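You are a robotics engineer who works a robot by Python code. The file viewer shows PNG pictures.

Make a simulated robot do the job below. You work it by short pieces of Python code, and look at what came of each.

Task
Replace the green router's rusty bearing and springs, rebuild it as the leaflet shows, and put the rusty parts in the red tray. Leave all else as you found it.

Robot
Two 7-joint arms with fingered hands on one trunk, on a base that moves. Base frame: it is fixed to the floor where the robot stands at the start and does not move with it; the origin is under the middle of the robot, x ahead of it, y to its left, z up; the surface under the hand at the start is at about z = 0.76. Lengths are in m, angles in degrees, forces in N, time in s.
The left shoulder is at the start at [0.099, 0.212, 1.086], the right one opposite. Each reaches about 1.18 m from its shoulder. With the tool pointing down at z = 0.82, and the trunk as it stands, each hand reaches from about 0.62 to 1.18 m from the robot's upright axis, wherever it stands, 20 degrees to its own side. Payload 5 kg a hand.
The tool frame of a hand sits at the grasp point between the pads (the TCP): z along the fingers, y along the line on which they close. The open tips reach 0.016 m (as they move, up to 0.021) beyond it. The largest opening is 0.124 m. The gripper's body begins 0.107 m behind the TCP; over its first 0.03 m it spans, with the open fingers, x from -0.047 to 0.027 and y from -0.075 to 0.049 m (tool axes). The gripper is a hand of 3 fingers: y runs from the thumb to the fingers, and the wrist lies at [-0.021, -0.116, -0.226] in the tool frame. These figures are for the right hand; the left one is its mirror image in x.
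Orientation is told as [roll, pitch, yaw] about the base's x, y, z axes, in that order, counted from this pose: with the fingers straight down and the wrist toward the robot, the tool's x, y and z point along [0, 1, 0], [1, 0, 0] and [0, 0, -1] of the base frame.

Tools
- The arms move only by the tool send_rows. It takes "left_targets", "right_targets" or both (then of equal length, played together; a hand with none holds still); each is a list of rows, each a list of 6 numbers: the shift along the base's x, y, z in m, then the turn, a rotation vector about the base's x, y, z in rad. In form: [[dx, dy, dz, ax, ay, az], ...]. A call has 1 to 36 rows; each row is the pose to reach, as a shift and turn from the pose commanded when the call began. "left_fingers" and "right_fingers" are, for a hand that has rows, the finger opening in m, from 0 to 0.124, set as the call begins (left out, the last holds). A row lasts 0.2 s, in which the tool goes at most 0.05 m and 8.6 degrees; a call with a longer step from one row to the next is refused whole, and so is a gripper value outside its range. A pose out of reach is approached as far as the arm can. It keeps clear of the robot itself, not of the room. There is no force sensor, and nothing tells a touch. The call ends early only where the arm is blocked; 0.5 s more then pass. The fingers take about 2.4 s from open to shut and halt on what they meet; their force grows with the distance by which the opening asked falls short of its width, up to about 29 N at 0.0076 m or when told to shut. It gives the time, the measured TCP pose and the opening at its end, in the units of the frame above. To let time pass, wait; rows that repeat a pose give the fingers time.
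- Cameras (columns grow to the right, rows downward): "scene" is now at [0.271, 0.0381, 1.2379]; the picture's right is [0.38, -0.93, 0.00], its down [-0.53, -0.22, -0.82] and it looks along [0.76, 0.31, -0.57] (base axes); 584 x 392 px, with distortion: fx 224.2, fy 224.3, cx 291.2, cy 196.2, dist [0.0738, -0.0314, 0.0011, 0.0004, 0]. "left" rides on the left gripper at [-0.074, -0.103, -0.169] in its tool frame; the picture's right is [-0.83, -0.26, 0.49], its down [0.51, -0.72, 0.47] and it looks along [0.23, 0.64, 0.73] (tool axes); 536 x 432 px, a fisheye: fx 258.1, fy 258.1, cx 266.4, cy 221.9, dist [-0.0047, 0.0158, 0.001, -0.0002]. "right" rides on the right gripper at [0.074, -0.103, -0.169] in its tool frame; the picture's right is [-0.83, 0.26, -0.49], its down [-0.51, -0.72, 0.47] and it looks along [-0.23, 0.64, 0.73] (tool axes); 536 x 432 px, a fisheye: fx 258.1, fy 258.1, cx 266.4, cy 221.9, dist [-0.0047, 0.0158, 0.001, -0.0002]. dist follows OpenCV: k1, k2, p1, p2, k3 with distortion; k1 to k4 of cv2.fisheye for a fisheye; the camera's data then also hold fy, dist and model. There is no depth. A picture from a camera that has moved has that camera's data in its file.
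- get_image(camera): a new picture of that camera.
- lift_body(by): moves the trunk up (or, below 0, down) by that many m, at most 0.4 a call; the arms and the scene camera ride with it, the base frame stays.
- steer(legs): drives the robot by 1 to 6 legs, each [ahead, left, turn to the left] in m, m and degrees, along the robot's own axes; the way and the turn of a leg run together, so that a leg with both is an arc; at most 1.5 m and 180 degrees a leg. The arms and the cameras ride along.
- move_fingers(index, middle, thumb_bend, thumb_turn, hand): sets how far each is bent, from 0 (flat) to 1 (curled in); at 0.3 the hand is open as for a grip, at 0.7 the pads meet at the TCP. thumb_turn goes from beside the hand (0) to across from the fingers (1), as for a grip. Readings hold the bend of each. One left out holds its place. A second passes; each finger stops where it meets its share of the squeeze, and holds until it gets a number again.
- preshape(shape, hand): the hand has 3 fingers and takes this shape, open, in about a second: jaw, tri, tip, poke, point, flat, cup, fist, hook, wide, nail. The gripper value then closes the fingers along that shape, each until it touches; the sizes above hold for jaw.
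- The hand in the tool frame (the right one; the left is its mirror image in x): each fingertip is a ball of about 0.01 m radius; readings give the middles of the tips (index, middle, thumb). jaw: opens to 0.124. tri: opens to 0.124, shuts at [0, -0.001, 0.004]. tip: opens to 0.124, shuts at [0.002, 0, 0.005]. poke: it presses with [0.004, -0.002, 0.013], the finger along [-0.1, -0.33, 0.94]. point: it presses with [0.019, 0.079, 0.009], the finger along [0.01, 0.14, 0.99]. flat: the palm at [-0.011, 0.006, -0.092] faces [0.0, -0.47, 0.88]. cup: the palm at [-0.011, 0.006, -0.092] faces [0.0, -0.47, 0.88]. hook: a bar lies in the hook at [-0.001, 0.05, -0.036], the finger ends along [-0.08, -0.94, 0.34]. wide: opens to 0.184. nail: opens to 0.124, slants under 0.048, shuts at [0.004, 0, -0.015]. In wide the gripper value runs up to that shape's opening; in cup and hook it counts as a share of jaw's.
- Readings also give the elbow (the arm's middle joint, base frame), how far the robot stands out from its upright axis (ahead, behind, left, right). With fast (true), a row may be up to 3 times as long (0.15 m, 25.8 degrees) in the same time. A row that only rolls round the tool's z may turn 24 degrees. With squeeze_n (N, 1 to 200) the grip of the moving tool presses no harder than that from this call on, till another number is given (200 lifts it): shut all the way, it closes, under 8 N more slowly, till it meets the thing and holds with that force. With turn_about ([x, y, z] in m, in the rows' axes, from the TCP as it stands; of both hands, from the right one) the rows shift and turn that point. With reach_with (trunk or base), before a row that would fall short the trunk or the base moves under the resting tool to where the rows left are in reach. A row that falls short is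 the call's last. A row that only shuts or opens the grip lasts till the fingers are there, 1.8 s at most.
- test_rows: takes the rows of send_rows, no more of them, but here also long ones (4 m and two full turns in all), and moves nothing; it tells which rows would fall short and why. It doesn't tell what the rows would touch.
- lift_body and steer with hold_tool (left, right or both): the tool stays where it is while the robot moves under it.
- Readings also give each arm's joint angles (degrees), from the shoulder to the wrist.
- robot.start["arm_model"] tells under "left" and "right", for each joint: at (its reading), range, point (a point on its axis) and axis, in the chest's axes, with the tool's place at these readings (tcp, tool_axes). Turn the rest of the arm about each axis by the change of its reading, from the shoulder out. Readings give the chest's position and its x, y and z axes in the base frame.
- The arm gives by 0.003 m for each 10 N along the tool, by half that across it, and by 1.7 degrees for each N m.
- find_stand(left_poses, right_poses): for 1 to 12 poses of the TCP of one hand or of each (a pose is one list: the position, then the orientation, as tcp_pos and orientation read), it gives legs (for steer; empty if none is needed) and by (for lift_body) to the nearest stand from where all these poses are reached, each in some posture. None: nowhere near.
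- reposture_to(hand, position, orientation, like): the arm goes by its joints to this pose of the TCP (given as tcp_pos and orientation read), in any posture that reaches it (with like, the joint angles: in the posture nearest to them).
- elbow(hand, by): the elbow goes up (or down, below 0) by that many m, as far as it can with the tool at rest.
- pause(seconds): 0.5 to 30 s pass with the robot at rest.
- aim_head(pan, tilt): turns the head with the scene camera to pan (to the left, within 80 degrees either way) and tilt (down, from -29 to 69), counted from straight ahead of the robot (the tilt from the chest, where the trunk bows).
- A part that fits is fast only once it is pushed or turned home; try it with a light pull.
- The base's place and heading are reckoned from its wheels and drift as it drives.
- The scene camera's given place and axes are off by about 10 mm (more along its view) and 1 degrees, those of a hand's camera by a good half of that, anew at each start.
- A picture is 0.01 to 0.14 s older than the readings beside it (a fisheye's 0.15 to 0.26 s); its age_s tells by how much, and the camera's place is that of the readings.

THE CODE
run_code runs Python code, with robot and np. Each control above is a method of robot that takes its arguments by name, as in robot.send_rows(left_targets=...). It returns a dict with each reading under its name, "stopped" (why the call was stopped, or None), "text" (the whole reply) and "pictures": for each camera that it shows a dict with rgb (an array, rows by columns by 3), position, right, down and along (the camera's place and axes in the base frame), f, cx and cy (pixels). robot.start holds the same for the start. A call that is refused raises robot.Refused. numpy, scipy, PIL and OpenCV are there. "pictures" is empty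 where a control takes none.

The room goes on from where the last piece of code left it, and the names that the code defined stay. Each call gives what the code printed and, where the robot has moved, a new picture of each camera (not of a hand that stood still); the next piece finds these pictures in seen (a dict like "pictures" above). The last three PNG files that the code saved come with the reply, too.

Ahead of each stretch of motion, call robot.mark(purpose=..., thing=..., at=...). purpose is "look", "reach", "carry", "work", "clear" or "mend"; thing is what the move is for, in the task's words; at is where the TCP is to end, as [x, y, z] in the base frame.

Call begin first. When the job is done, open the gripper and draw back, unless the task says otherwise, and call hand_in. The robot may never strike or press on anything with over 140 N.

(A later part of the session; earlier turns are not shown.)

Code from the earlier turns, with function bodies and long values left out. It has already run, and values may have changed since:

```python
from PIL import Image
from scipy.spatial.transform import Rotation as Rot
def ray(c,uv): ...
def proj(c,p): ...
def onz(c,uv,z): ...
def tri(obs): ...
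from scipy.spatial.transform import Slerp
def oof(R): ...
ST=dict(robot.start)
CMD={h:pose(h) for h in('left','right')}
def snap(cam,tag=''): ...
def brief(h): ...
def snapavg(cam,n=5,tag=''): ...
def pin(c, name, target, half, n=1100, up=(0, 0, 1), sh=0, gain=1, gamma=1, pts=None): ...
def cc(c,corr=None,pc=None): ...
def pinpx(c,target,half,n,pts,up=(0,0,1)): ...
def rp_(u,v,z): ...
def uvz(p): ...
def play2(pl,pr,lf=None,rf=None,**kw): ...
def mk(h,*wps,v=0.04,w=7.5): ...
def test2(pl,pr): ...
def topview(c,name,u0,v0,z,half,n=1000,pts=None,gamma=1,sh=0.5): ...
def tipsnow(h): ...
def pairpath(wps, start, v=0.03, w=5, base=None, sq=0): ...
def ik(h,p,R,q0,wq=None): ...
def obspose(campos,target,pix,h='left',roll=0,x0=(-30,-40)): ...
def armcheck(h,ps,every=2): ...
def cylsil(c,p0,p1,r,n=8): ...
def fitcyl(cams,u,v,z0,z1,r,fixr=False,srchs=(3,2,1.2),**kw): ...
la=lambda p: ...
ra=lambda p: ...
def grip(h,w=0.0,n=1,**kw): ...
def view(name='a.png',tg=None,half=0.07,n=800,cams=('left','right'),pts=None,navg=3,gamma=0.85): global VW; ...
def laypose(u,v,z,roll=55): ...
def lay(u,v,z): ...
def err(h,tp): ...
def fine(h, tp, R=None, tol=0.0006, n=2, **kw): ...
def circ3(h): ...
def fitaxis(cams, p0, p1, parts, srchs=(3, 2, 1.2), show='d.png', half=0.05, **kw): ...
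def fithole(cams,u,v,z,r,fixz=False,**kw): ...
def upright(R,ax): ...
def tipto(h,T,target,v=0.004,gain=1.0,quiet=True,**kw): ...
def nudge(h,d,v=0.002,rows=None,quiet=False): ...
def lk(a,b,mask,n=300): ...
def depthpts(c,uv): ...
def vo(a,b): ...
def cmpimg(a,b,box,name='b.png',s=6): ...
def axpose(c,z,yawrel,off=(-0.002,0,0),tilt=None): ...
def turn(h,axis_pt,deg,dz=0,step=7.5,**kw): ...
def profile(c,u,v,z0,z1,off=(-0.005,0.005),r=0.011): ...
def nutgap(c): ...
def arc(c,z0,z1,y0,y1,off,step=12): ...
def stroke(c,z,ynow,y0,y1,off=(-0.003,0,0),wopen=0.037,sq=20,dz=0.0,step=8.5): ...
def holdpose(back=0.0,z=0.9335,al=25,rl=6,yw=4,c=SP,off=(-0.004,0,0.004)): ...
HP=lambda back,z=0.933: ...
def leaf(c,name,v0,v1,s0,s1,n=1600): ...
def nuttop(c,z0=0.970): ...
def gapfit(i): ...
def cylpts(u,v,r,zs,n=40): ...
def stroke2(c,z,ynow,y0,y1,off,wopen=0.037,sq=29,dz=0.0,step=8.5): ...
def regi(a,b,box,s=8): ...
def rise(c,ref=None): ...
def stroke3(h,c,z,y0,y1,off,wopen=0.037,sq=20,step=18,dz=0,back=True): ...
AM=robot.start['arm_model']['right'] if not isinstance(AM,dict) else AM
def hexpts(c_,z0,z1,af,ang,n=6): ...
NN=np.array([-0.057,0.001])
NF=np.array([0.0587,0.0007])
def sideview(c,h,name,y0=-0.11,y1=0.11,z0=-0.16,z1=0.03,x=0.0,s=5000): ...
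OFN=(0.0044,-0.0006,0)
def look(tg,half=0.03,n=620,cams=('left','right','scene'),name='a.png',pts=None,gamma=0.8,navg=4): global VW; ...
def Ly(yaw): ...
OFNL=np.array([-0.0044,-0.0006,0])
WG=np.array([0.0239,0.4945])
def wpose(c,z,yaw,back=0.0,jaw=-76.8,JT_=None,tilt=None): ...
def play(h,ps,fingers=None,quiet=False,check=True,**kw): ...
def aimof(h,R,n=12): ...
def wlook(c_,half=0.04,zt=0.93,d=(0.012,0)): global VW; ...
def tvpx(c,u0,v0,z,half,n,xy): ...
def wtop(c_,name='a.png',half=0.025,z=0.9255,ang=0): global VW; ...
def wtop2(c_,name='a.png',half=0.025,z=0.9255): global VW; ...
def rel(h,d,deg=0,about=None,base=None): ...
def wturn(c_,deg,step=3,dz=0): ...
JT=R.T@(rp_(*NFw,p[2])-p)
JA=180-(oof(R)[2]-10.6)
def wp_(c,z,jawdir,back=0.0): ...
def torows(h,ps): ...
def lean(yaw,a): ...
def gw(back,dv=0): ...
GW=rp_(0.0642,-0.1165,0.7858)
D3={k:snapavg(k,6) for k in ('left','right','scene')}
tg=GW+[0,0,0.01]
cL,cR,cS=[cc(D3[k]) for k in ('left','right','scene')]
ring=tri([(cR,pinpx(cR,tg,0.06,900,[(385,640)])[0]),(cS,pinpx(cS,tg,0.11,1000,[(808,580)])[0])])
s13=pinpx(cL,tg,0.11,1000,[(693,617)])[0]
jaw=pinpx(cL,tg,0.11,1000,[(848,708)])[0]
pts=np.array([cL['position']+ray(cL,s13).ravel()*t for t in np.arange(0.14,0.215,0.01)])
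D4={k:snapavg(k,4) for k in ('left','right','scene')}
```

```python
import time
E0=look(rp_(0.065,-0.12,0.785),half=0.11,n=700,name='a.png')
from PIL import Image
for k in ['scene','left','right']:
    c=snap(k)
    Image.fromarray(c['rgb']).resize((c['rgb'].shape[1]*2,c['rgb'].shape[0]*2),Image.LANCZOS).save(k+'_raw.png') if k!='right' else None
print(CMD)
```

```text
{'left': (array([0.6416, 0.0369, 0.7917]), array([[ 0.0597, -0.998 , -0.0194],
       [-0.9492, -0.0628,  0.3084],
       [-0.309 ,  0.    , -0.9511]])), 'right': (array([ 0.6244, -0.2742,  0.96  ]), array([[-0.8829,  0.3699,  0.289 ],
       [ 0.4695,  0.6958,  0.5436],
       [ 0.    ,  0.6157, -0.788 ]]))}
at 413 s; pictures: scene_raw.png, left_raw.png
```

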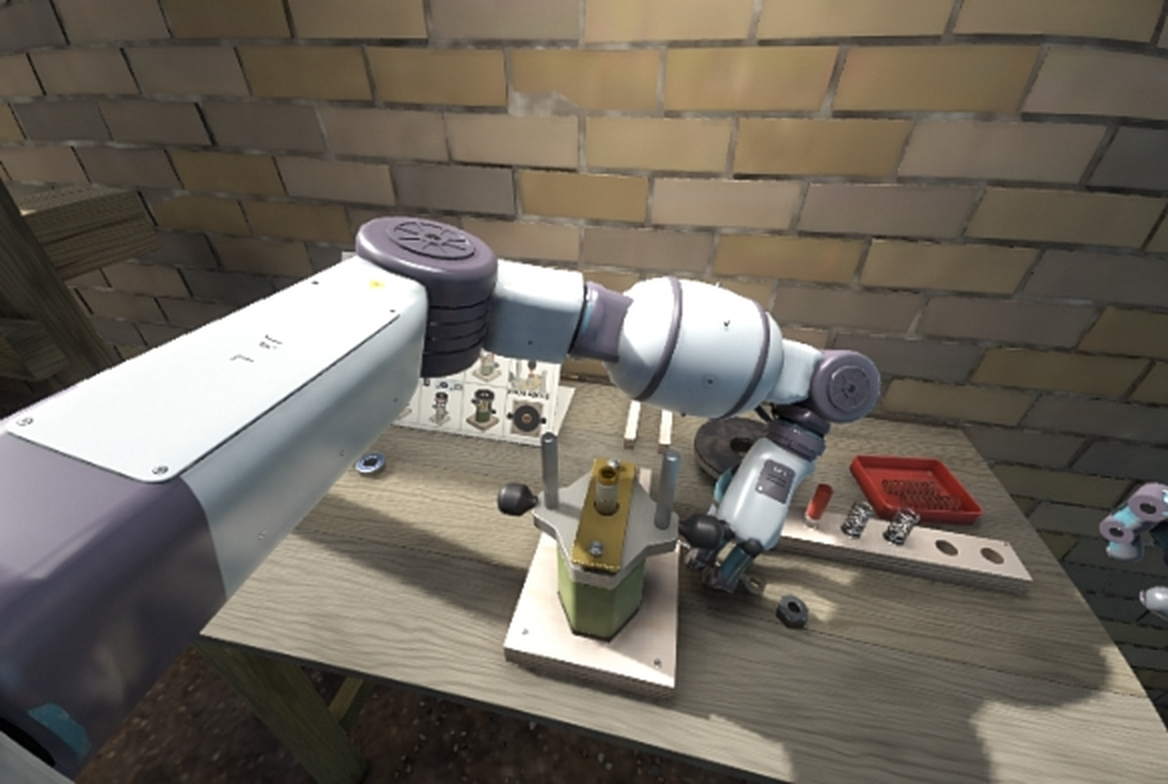

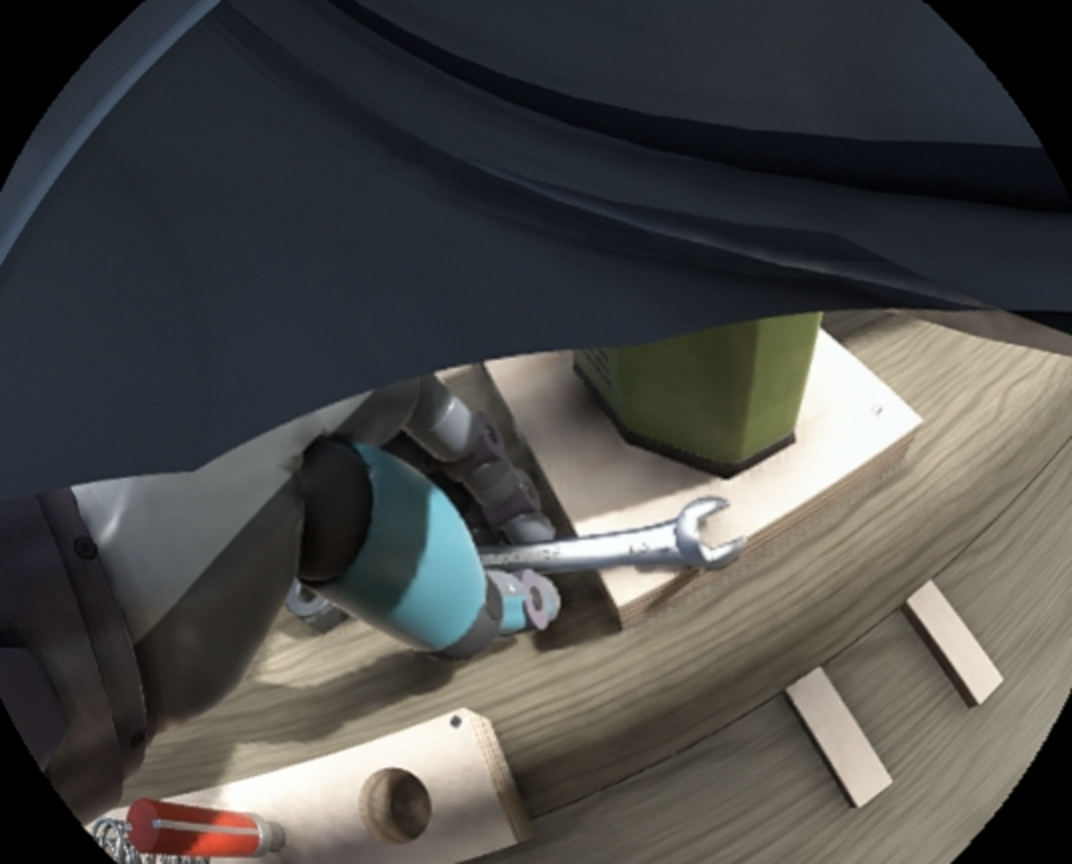

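View a.png

```text
The path a.png is not an absolute path, it should start with `/`. Maybe you meant /a.png?
```

```python
E0=look(rp_(0.065,-0.12,0.785),half=0.11,n=700,name='a.png')
brief('left'); print(ST['left_fingertips']); print(np.array([uvz(p) for p in tipsnow('left')]))
```

```text
left [0.6402, 0.0371, 0.7919] [-18.0, 0.3, -176.7] w 0.0072 q [123.0, 17.9, -106.4, 83.8, 120.1, -102.0, -105.9] elb [0.555, 0.3257, 1.1225] t 413.3  
[[-0.0078, 0.014, 0.0052], [0.0155, 0.0131, 0.0051], [0.0003, -0.0149, 0.0035]]
[[ 0.05   -0.1062  0.7893]
 [ 0.0481 -0.1283  0.7822]
 [ 0.0777 -0.118   0.7886]]
at 413 s; pictures: none, as the robot has not moved
```

```python
import os
print(os.getcwd(), [ (f,os.path.getsize(f),int(time.time()-os.path.getmtime(f))) for f in os.listdir('.') if f.endswith('.png')])
E0=look(rp_(0.065,-0.12,0.785),half=0.11,n=600,name='e0.png')
```

```text
/workdir/runs/start0 [('a.png', 1187844, 6), ('c.png', 598825, 551), ('scene_raw.png', 864092, 23), ('d.png', 835206, 3874), ('left_raw.png', 712172, 21), ('b.png', 472717, 135)]
at 413 s; pictures: e0.png
```

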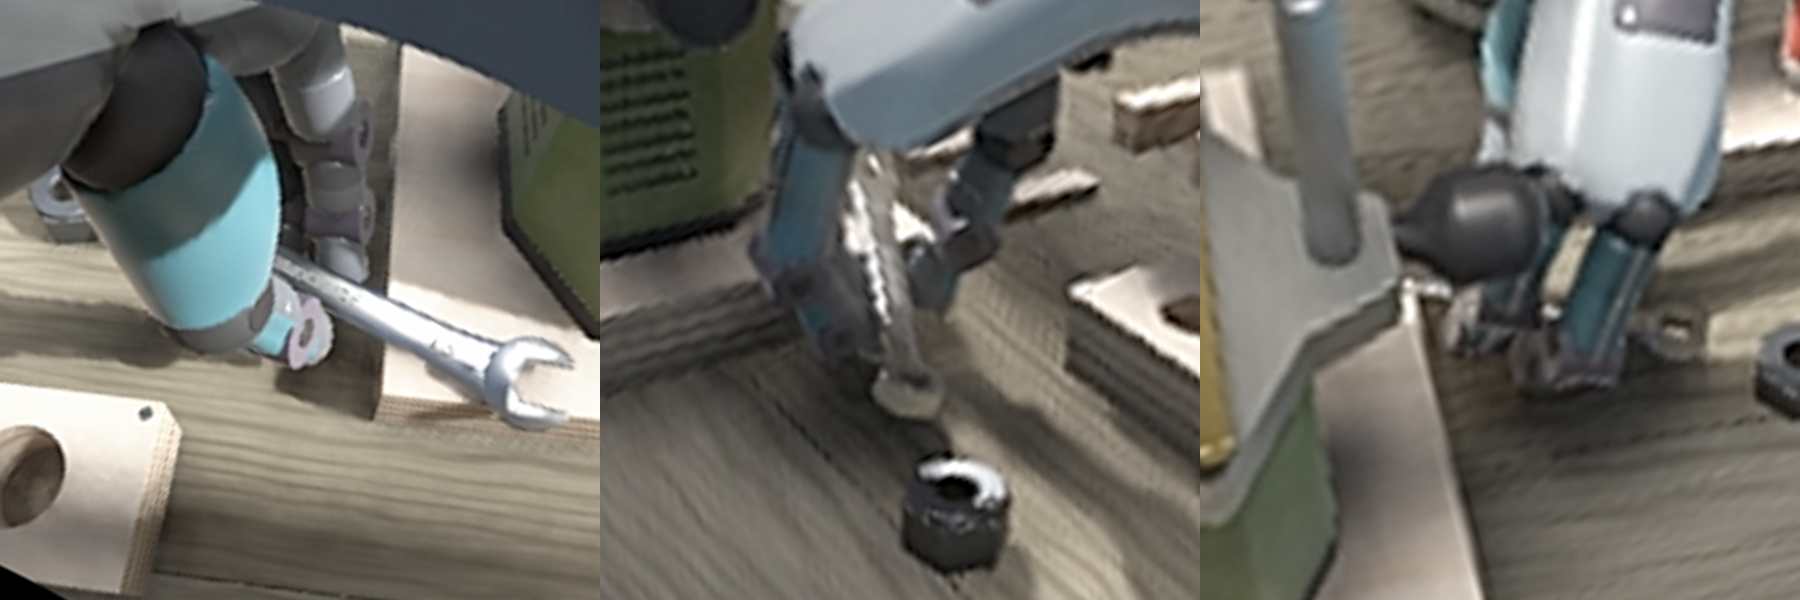

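```python
tg=rp_(0.065,-0.12,0.785)
L_,R_,S_=[cc(E0[k]) for k in ('left','right','scene')]
ring,e=tri([(R_,pinpx(R_,tg,0.11,600,(907-600,392))),(S_,pinpx(S_,tg,0.11,600,(1677-1200,330)))]) if True else None
print(uvz(ring),e)
head,e=tri([(L_,pinpx(L_,tg,0.11,600,(530,385))),(R_,pinpx(R_,tg,0.11,600,(875-600,160)))])
print(uvz(head),e)
Image.fromarray(np.hstack([pin(R_,None,tg,0.07,950,sh=0.8,gamma=0.75),pin(L_,None,rp_(0.075,-0.09,0.795),0.07,950,sh=0.8,gamma=0.9)])).save('e1.png')
```

```text
[ 0.034  -0.1789  0.7878] [[[1.0, -0.3]], [[-0.1, 0.8]]]
[ 0.0975 -0.0458  0.8074] [[[-0.2, 0.5]], [[-0.1, -0.2]]]
at 413 s; pictures: e1.png
```

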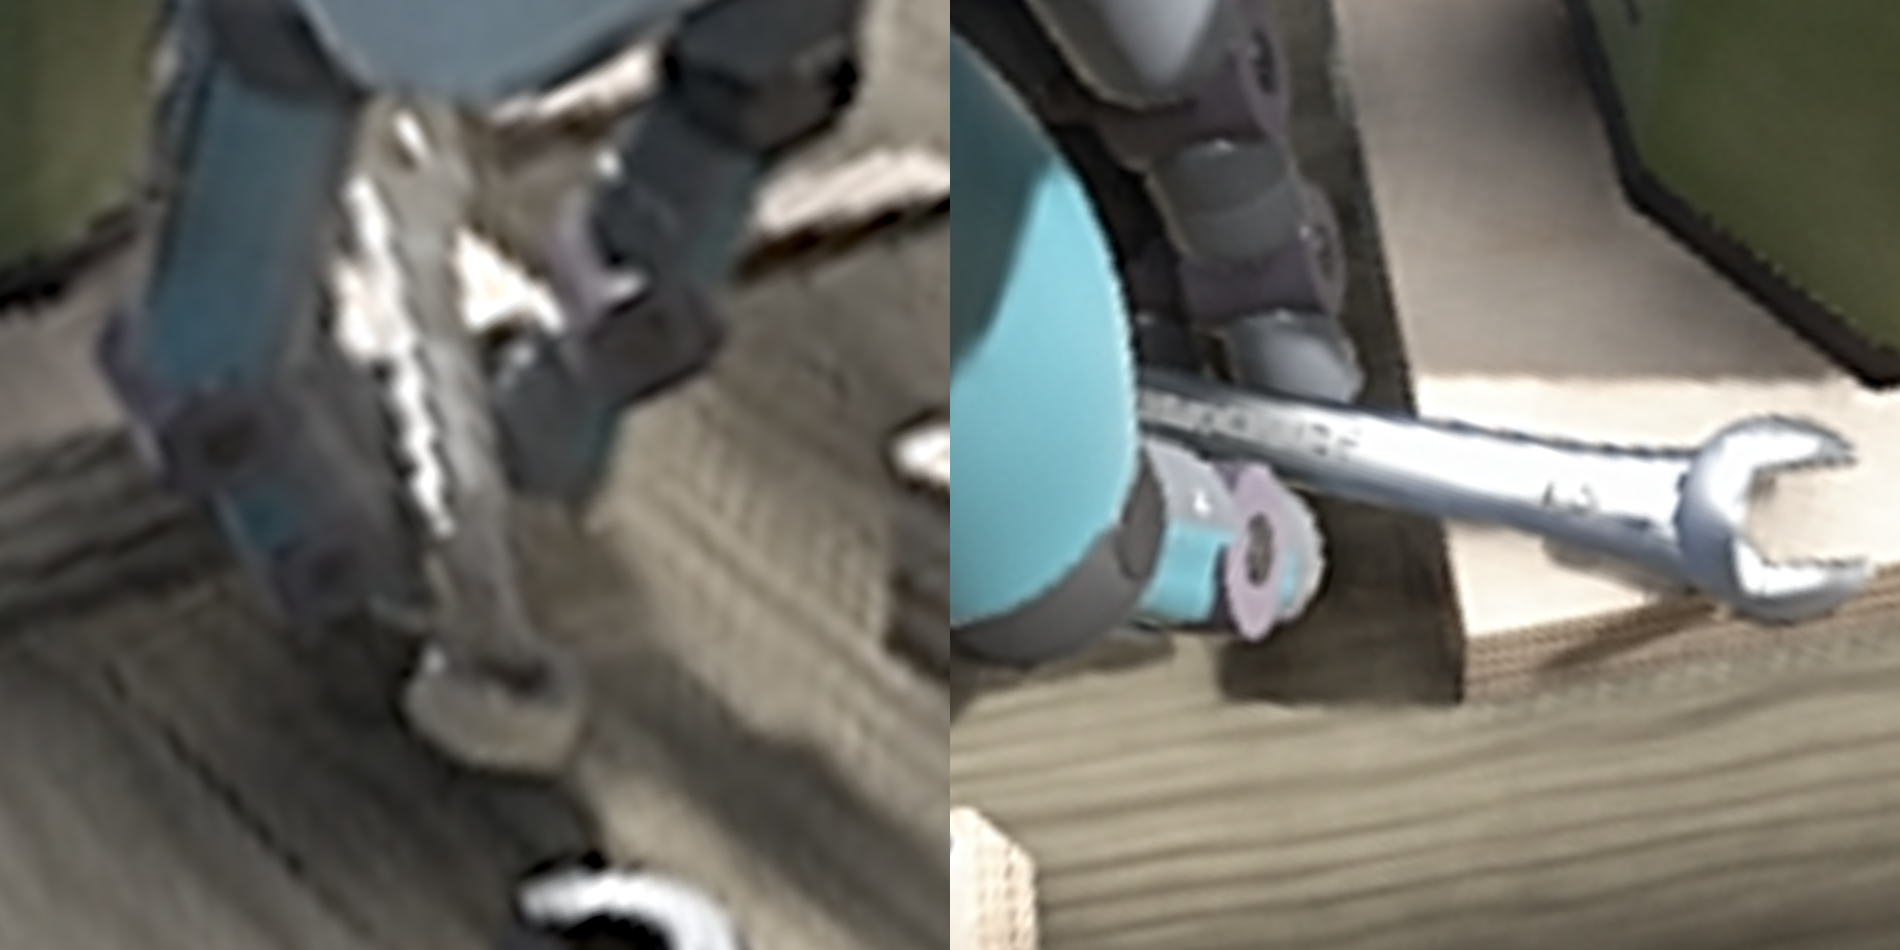

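```python
print(JA,JT, OFNL, WG)
cn,e=tri([(R_,pinpx(R_,tg,0.11,600,(955-600,482))),(S_,proj(S_,rp_(0.018,-0.225,0.777)))]); print(uvz(cn),e)
print(uvz(onz(R_,pinpx(R_,tg,0.11,600,(955-600,482))[0],0.777)))
Image.fromarray(np.hstack([topview(S_,None,0.02,-0.225,0.777,0.05,700),topview(R_,None,0.02,-0.225,0.777,0.05,700)])).save('e1.png')
```

```text
282.59999999999997 [-0.0993 -0.0074  0.    ] [-0.0044 -0.0006  0.    ] [0.0239 0.4945]
[ 0.0189 -0.2242  0.7814] [[[-1.8, 0.6]], [0.1, -1.5]]
[ 0.0262 -0.2172  0.777 ]
at 413 s; pictures: e1.png
```

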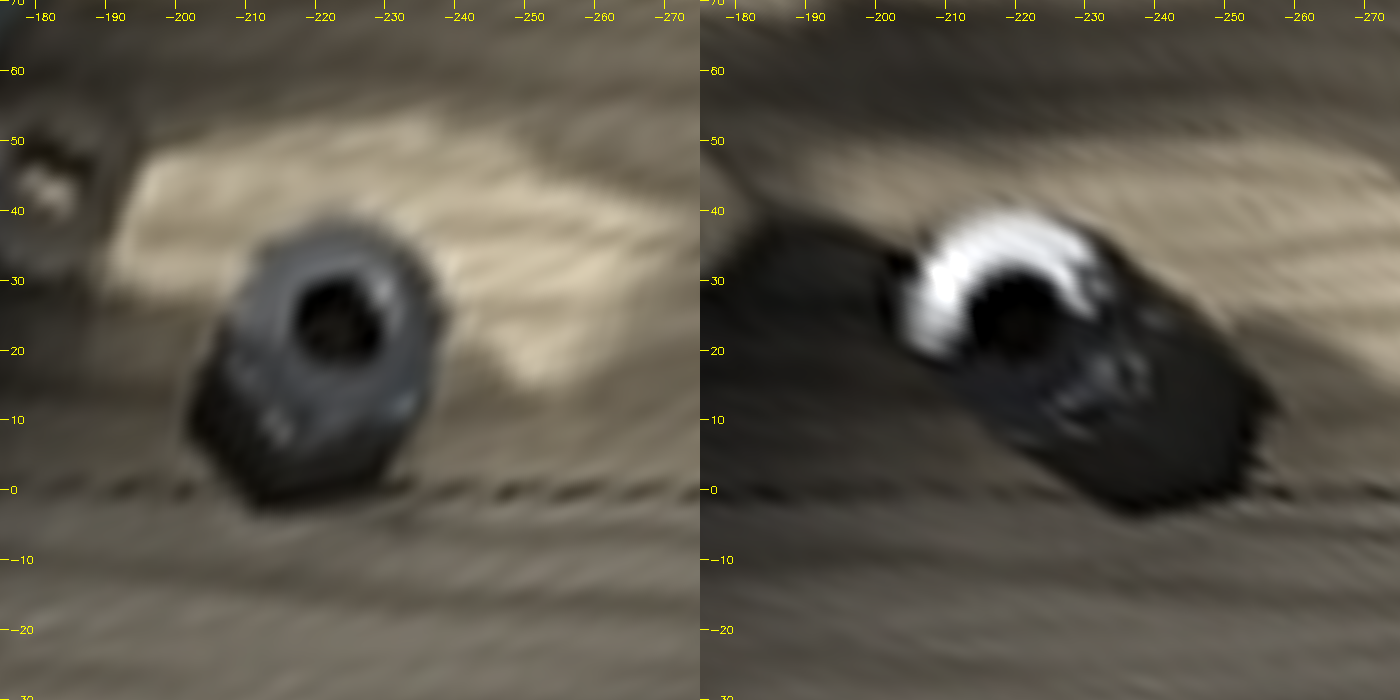

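```python
print(AM['left']['range'])
for (u,v,y) in [(-0.045,-0.31,-180),(0.0,-0.36,-180),(0.02,-0.345,-190),(0.06,-0.185,-185)]:
    print('---',u,v,y)
    ps=mk('left',(rp_(0.07,-0.16,0.815),lean(-187,-14)),(rp_((0.07+u)/2,(v-0.16)/2,0.815),lean((y-187)/2,-8)),(rp_(u,v,0.80),Ly(y)),(rp_(u,v,0.757),Ly(y)))
    armcheck('left',ps,every=4)
    print(robot.test_rows(left_targets=torows('left',ps))['text'][:300])
```

```text
[[-66.0, 170.0], [-23.0, 147.0], [-147.0, 147.0], [2.0, 144.0], [-164.0, 164.0], [-115.0, 115.0], [-172.0, 172.0]]
--- -0.045 -0.31 -180
[ 123.   17. -105.   82.  121. -102. -106.] 0.0 elb [0.03 0.17 1.13] wr [ 0.17 -0.23  1.01] tcp [ 0.07 -0.13  0.8 ]
[ 121.   11. -100.   84.  124.  -92. -100.] 0.0 elb [0.03 0.13 1.11] wr [ 0.11 -0.3   1.03] tcp [ 0.   -0.25  0.81]
[ 116.    8. -100.   85.  121.  -82.  -98.] 0.0 elb [0.02 0.1  1.07] wr [ 0.07 -0.33  0.98] tcp [-0.04 -0.31  0.76]
every row is in reach
left fingertips at the last pose, as now bent (base frame): [[0.554, -0.167, 0.752], [0.559, -0.19, 0.752], [0.584, -0.17, 0.753]]
--- 0.0 -0.36 -180
[ 123.   17. -105.   82.  121. -102. -106.] 0.0 elb [0.03 0.17 1.13] wr [ 0.17 -0.23  1.01] tcp [ 0.07 -0.14  0.8 ]
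[ 121.    7. -100.   76.  125.  -95. -103.] 0.0 elb [0.03 0.09 1.11] wr [ 0.14 -0.33  1.03] tcp [ 0.03 -0.28  0.81]
[ 116.    1.  -99.   70.  123.  -86. -104.] 0.0 elb [0.01 0.04 1.07] wr [ 0.12 -0.38  0.98] tcp [-0.   -0.36  0.76]
every row is in reach
left fingertips at the last pose, as now bent (base frame): [[0.608, -0.208, 0.752], [0.613, -0.231, 0.752], [0.638, -0.211, 0.753]]
--- 0.02 -0.345 -190
[ 123.   17. -105.   82.  121. -102. -106.] 0.0 elb [0.03 0.17 1.13] wr [ 0.17 -0.23  1.01] tcp [ 0.07 -0.13  0.8 ]
[ 121.    6. -100.   74.  123.  -98. -109.] 0.0 elb [0.03 0.08 1.11] wr [ 0.15 -0.33  1.03] tcp [ 0.04 -0.27  0.81]
[ 116.   -0. -100.   67.  121.  -93. -114.] 0.0 elb [0.01 0.03 1.07] wr [ 0.13 -0.39  0.98] tcp [ 0.02 -0.35  0.76]
every row is in reach
left fingertips at the last pose, as now bent (base frame): [[0.626, -0.187, 0.752], [0.627, -0.21, 0.752], [0.655, -0.195, 0.753]]
--- 0.06 -0.185 -185
[ 123.   17. -105.   82.  121. -102. -106.] 0.0 elb [0.03 0.17 1.13] wr [ 0.17 -0.23  1.01] tcp [ 0.07 -0.13  0.8 ]
[ 118.   19. -100.   83.  121.  -92. -113.] 0.0 elb [0.03 0.19 1.09] wr [ 0.17 -0.22  1.  ] tcp [ 0.06 -0.19  0.77]
[ 118.   19. -101.   82.  120.  -91. -114.] 0.0 elb [0.03 0.19 1.08] wr [ 0.17 -0.22  0.98] tcp [ 0.06 -0.19  0.76]
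every row is in reach
left fingertips at the last pose, as now bent (base frame): [[0.635, -0.024, 0.752], [0.638, -0.047, 0.752], [0.665, -0.029, 0.753]]
at 413 s; pictures: scene
```

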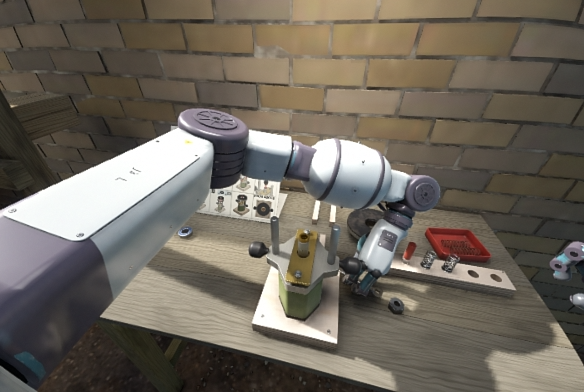

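```python
from scipy.interpolate import CubicSpline, PchipInterpolator
def smooth(h,wps,n,ramp=0.22,wrot=0.004):
    P_=np.array([CMD[h][0]]+[p for p,R in wps]); Rs=[CMD[h][1]]+[R for p,R in wps]
    d=[max(np.linalg.norm(P_[i+1]-P_[i]),wrot*np.degrees(Rot.from_matrix(Rs[i+1]@Rs[i].T).magnitude()),1e-5) for i in range(len(Rs)-1)]
    L=np.r_[0,np.cumsum(d)]; sp=PchipInterpolator(L,P_); sl=Slerp(L,Rot.from_matrix(Rs))
    t=(np.arange(n)+0.5)/n; w=np.minimum(1,np.minimum(t,1-t)/ramp); w=np.sin(w*np.pi/2)**1.3; s=np.minimum(np.cumsum(w)/w.sum()*L[-1],L[-1])
    return [(sp(x),sl([x]).as_matrix()[0]) for x in s]
def steps(h,ps):
    q=[CMD[h]]+list(ps); return max(np.linalg.norm(q[i+1][0]-q[i][0]) for i in range(len(ps))).round(3), max(np.degrees(Rot.from_matrix(q[i+1][1]@q[i][1].T).magnitude()) for i in range(len(ps))).round(1)
LAY=(0.025,0.255)
pc=smooth('left',[(rp_(0.10,-0.112,0.815),lean(-187,-15)),(rp_(0.152,-0.06,0.828),lean(-186,-12)),(rp_(0.158,0.05,0.828),lean(-184,-10)),(rp_(0.125,0.17,0.82),lean(-182,-10)),(rp_(0.06,0.24,0.80),lean(-180,-8)),(rp_(*LAY,0.785),lean(-180,-6))],36)
print(steps('left',pc)); armcheck('left',pc,every=5)
print(robot.test_rows(left_targets=torows('left',pc))['text'][:300])
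```

```text
(np.float64(0.019), np.float64(0.9))
[ 123.   18. -106.   83.  120. -102. -106.] 0.0 elb [0.03 0.18 1.12] wr [ 0.17 -0.22  1.  ] tcp [ 0.06 -0.12  0.79]
[ 124.   19. -105.   79.  121. -104. -111.] 0.0 elb [0.03 0.19 1.13] wr [ 0.21 -0.2   1.03] tcp [ 0.1  -0.11  0.82]
[ 125.   24. -104.   76.  120. -107. -119.] 0.0 elb [0.03 0.23 1.14] wr [ 0.26 -0.13  1.04] tcp [ 0.15 -0.05  0.83]
[ 126.   33. -105.   81.  118. -106. -123.] 0.0 elb [0.01 0.31 1.14] wr [ 0.27 -0.04  1.05] tcp [0.16 0.03 0.83]
[ 126.   42. -106.   87.  117. -106. -125.] 0.0 elb [-0.02  0.38  1.15] wr [0.26 0.05 1.04] tcp [0.15 0.12 0.83]
[ 127.   52. -107.   94.  114. -106. -126.] 0.0 elb [-0.06  0.45  1.15] wr [0.23 0.13 1.04] tcp [0.11 0.19 0.82]
[ 126.   62. -108.  103.  113. -103. -126.] 0.0 elb [-0.12  0.51  1.14] wr [0.17 0.19 1.02] tcp [0.05 0.24 0.8 ]
[ 125.   65. -109.  107.  112. -101. -126.] 0.0 elb [-0.14  0.53  1.13] wr [0.14 0.21 1.01] tcp [0.03 0.25 0.78]
every row is in reach
left fingertips at the last pose, as now bent (base frame): [[0.519, 0.401, 0.781], [0.524, 0.379, 0.778], [0.549, 0.399, 0.781]]
at 413 s; pictures: scene
```

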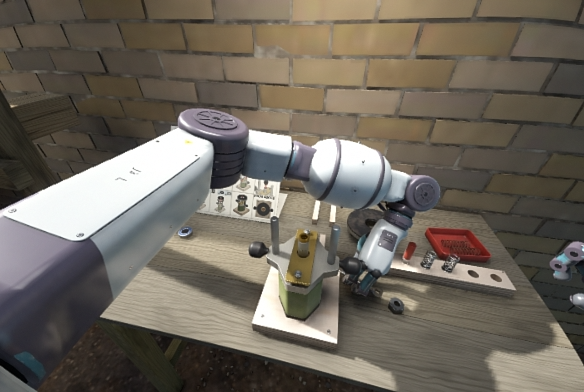

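```python
robot.mark(purpose='mend',thing='spanner',at=[float(x) for x in pc[-1][0]])
play('left',pc)
E1=look(rp_(*LAY,0.785),half=0.11,n=800,cams=('left','scene'),name='e0.png')
```

```text
left [0.534, 0.395, 0.7842] [-5.6, 0.2, -169.3] w 0.0074 q [124.9, 65.5, -108.2, 107.5, 111.2, -100.5, -126.3] elb [0.3205, 0.6351, 1.1331] t 420.9
at 421 s; pictures: scene, left, e0.png
```

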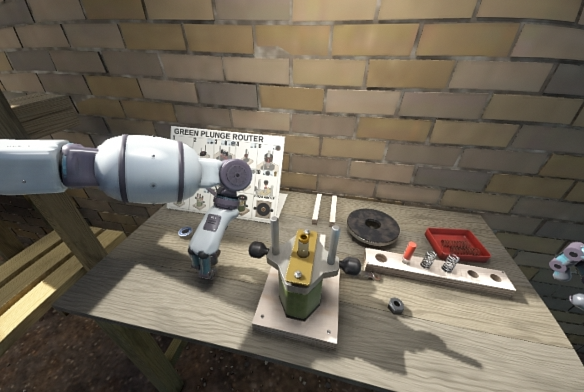

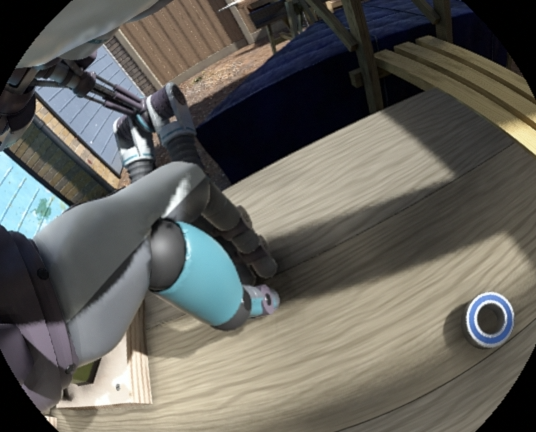

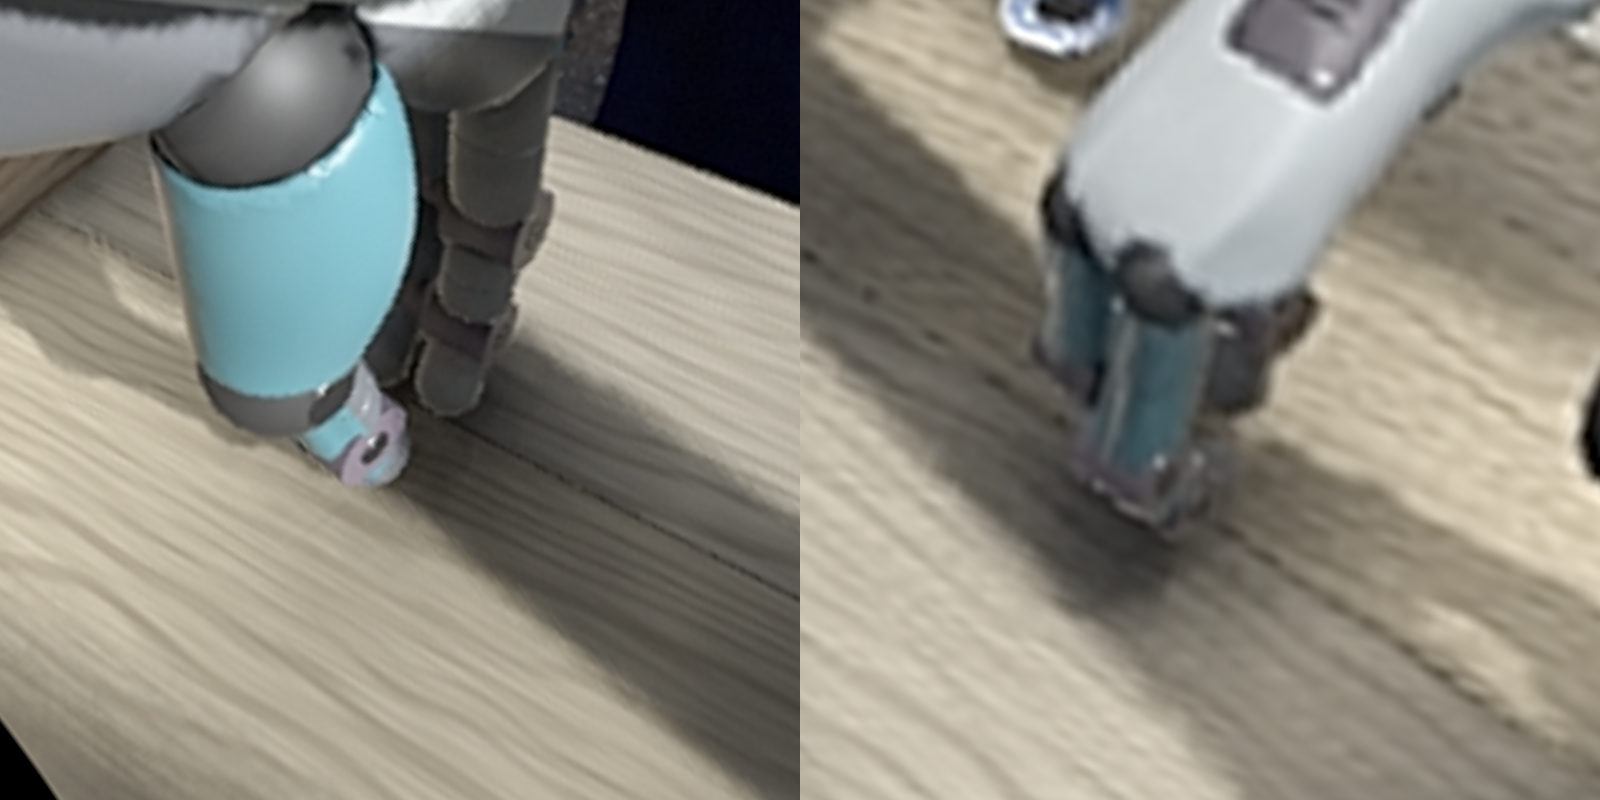

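```python
E1=look(rp_(0.11,-0.12,0.775),half=0.11,n=950,cams=('right','scene'),name='e0.png',navg=6)
Image.fromarray(np.hstack([topview(cc(E1['right']),None,0.11,-0.12,0.765,0.12,950,gamma=0.8),topview(cc(E1['scene']),None,0.11,-0.12,0.765,0.12,950,gamma=0.8)])).save('e1.png')
```

```text
at 421 s; pictures: e0.png, e1.png
```

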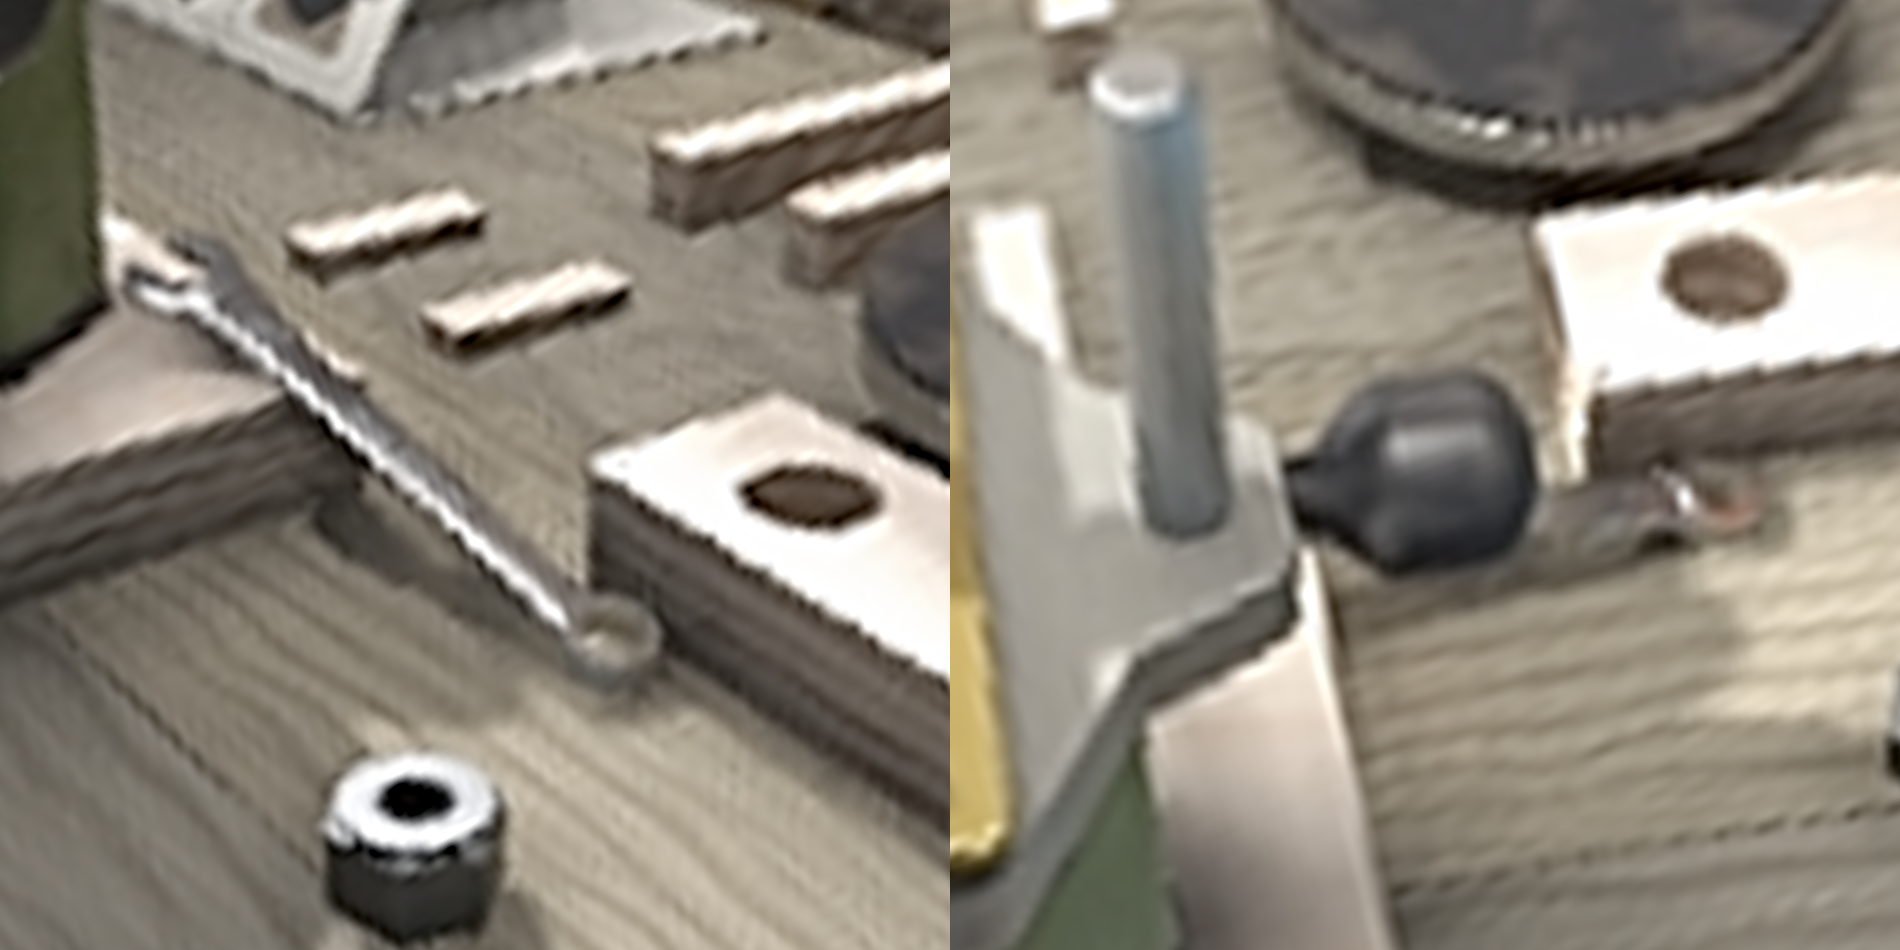

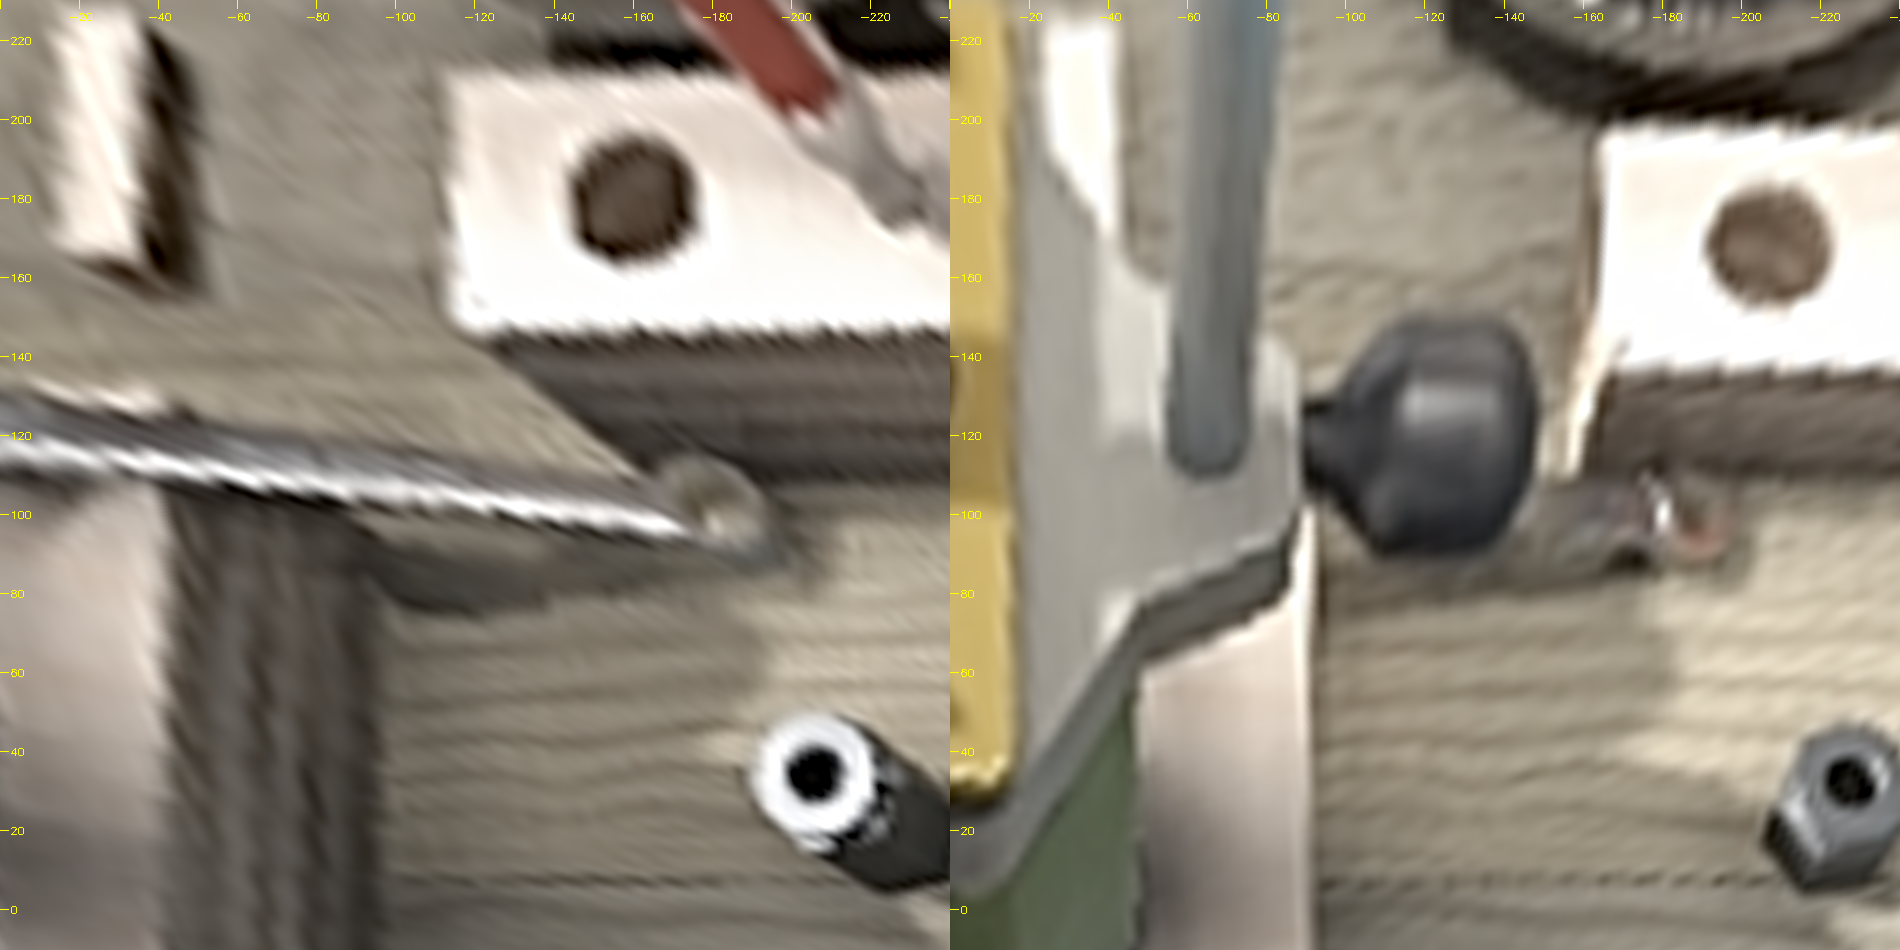

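```python
print(NF,NN,OFN)
OBL=(rp_(0.125,0.155,0.83),Ly(-95))
pl=smooth('left',[(rp_(0.07,0.21,0.825),Ly(-140)),OBL],17)
pr=smooth('right',[(rp_(0.05,-0.22,1.03),lean(52,0)@Rot.from_euler('x',0,degrees=True).as_matrix()),(rp_(0.062,-0.07,1.04),Ly(52)),axpose(NF+np.array([0.003,0]),1.01,52,OFN),axpose(NF,0.95,52,OFN)],17)
print(steps('left',pl),steps('right',pr))
armcheck('left',pl,4); armcheck('right',pr,4)
for p,R in pr: print(uvz(p).round(3),np.round(oof(R),0))
test2(pl,pr)
```

```text
[0.0587 0.0007] [-0.057  0.001] (0.0044, -0.0006, 0)
(np.float64(0.012), np.float64(6.1)) (np.float64(0.044), np.float64(6.3))
[ 125.   65. -108.  107.  112. -101. -126.] 0.0 elb [-0.14  0.53  1.13] wr [0.14 0.21 1.01] tcp [0.03 0.25 0.79]
[ 126.   67. -105.  104.  120.  -94. -113.] 0.0 elb [-0.15  0.53  1.14] wr [0.17 0.24 1.04] tcp [0.05 0.23 0.81]
[ 126.   69. -104.  102.  126.  -81.  -98.] 0.0 elb [-0.16  0.54  1.14] wr [0.17 0.27 1.05] tcp [0.08 0.2  0.83]
[ 126.   70. -104.  103.  125.  -67.  -77.] 0.0 elb [-0.17  0.55  1.14] wr [0.17 0.28 1.05] tcp [0.11 0.17 0.83]
[ 127.   70. -105.  105.  121.  -57.  -63.] 0.0 elb [-0.17  0.55  1.14] wr [0.16 0.27 1.06] tcp [0.13 0.16 0.83]
[102.  87. -76. 119. 155. -30. -75.] 0.0 elb [-0.55 -0.74  1.12] wr [-0.13 -0.61  1.07] tcp [-0.01 -0.42  0.96]
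[123.  70. -82. 123. 105. -44. -14.] 0.0 elb [-0.41 -0.73  1.14] wr [-0.06 -0.46  1.19] tcp [ 0.03 -0.31  1.01]
[133.  46. -86. 117.  95. -60.  11.] 0.0 elb [-0.24 -0.64  1.2 ] wr [ 0.   -0.27  1.26] tcp [ 0.06 -0.17  1.04]
[134.  29. -88. 114.  86. -59.  26.] 0.0 elb [-0.14 -0.54  1.22] wr [ 0.01 -0.12  1.25] tcp [ 0.07 -0.02  1.03]
[130.  28. -92. 115.  77. -55.  31.] 0.0 elb [-0.13 -0.53  1.19] wr [ 0.01 -0.11  1.18] tcp [ 0.06 -0.    0.95]
[-0.008 -0.416  0.962] [ -0. -37.  62.]
[-0.001 -0.4    0.971] [ -0. -34.  62.]
[ 0.009 -0.374  0.984] [ -0. -29.  62.]
[ 0.02  -0.341  0.998] [ -0. -23.  62.]
[ 0.03  -0.308  1.01 ] [ -0. -16.  62.]
[ 0.038 -0.275  1.02 ] [ -0. -10.  62.]
[ 0.046 -0.241  1.027] [-0. -4. 63.]
[ 0.052 -0.206  1.032] [ 0.  0. 63.]
[ 0.056 -0.17   1.035] [ 0.  0. 63.]
[ 0.059 -0.133  1.038] [ 0.  0. 63.]
[ 0.061 -0.096  1.04 ] [ 0.  0. 63.]
[ 0.063 -0.06   1.039] [ 0.  0. 63.]
[ 0.066 -0.018  1.026] [ 0.  0. 63.]
[ 0.065 -0.001  1.006] [ 0.  0. 63.]
[ 0.063 -0.001  0.978] [ 0.  0. 63.]
[ 0.063 -0.001  0.956] [ 0.  0. 63.]
[ 0.063 -0.002  0.95 ] [ 0.  0. 63.]
17 every row is in reach
left fingertips at the last pose, as now bent (base frame): [[0.644, 0.301, 0.825], [0.667, 0.303, 0.825], [0.65, 0.331, 0.826]]
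right fingertips at the last pose, as now bent (base frame): [[0.626, 0.173, 0.965], [0.628, 0.142, 1.008], [0.606, 0.132, 0.967]]
at 421 s; pictures: scene
```

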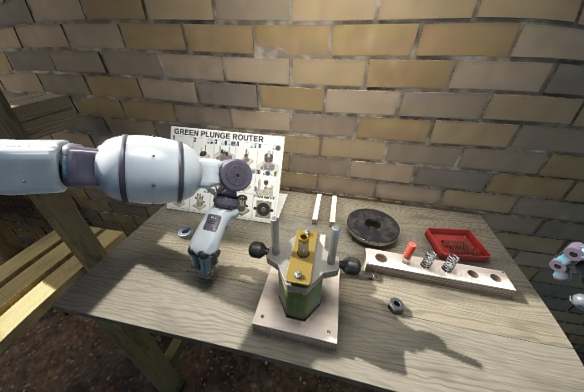

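```python
robot.mark(purpose='reach',thing='far nut',at=[float(x) for x in pr[-1][0]])
play2(pl,pr)
E2=look(rp_(*NF,0.935),half=0.04,n=640,name='e0.png',navg=6,pts=np.vstack([rp_(*NF,0.931),rp_(*NF,0.9195)]))
print(ST['right_fingertips'])
```

```text
left [0.6508, 0.3165, 0.8304] [0.3, 0.0, -84.4] w 0.0074 q [124.9, 70.1, -103.0, 104.6, 120.5, -57.4, -62.7] elb [0.284, 0.6487, 1.1429] t 424.8  
right [0.6193, 0.1532, 0.9518] [0.0, -0.3, 62.8] w 0.0261 q [128.4, 27.4, -91.9, 114.8, 76.6, -55.1, 30.3] elb [0.5306, -0.3989, 1.1838] t 424.8  
[[0.0041, 0.0222, -0.0145], [-0.0119, -0.0043, -0.0566], [0.0026, -0.0231, -0.0161]]
at 425 s; pictures: scene, right, left, e0.png
```

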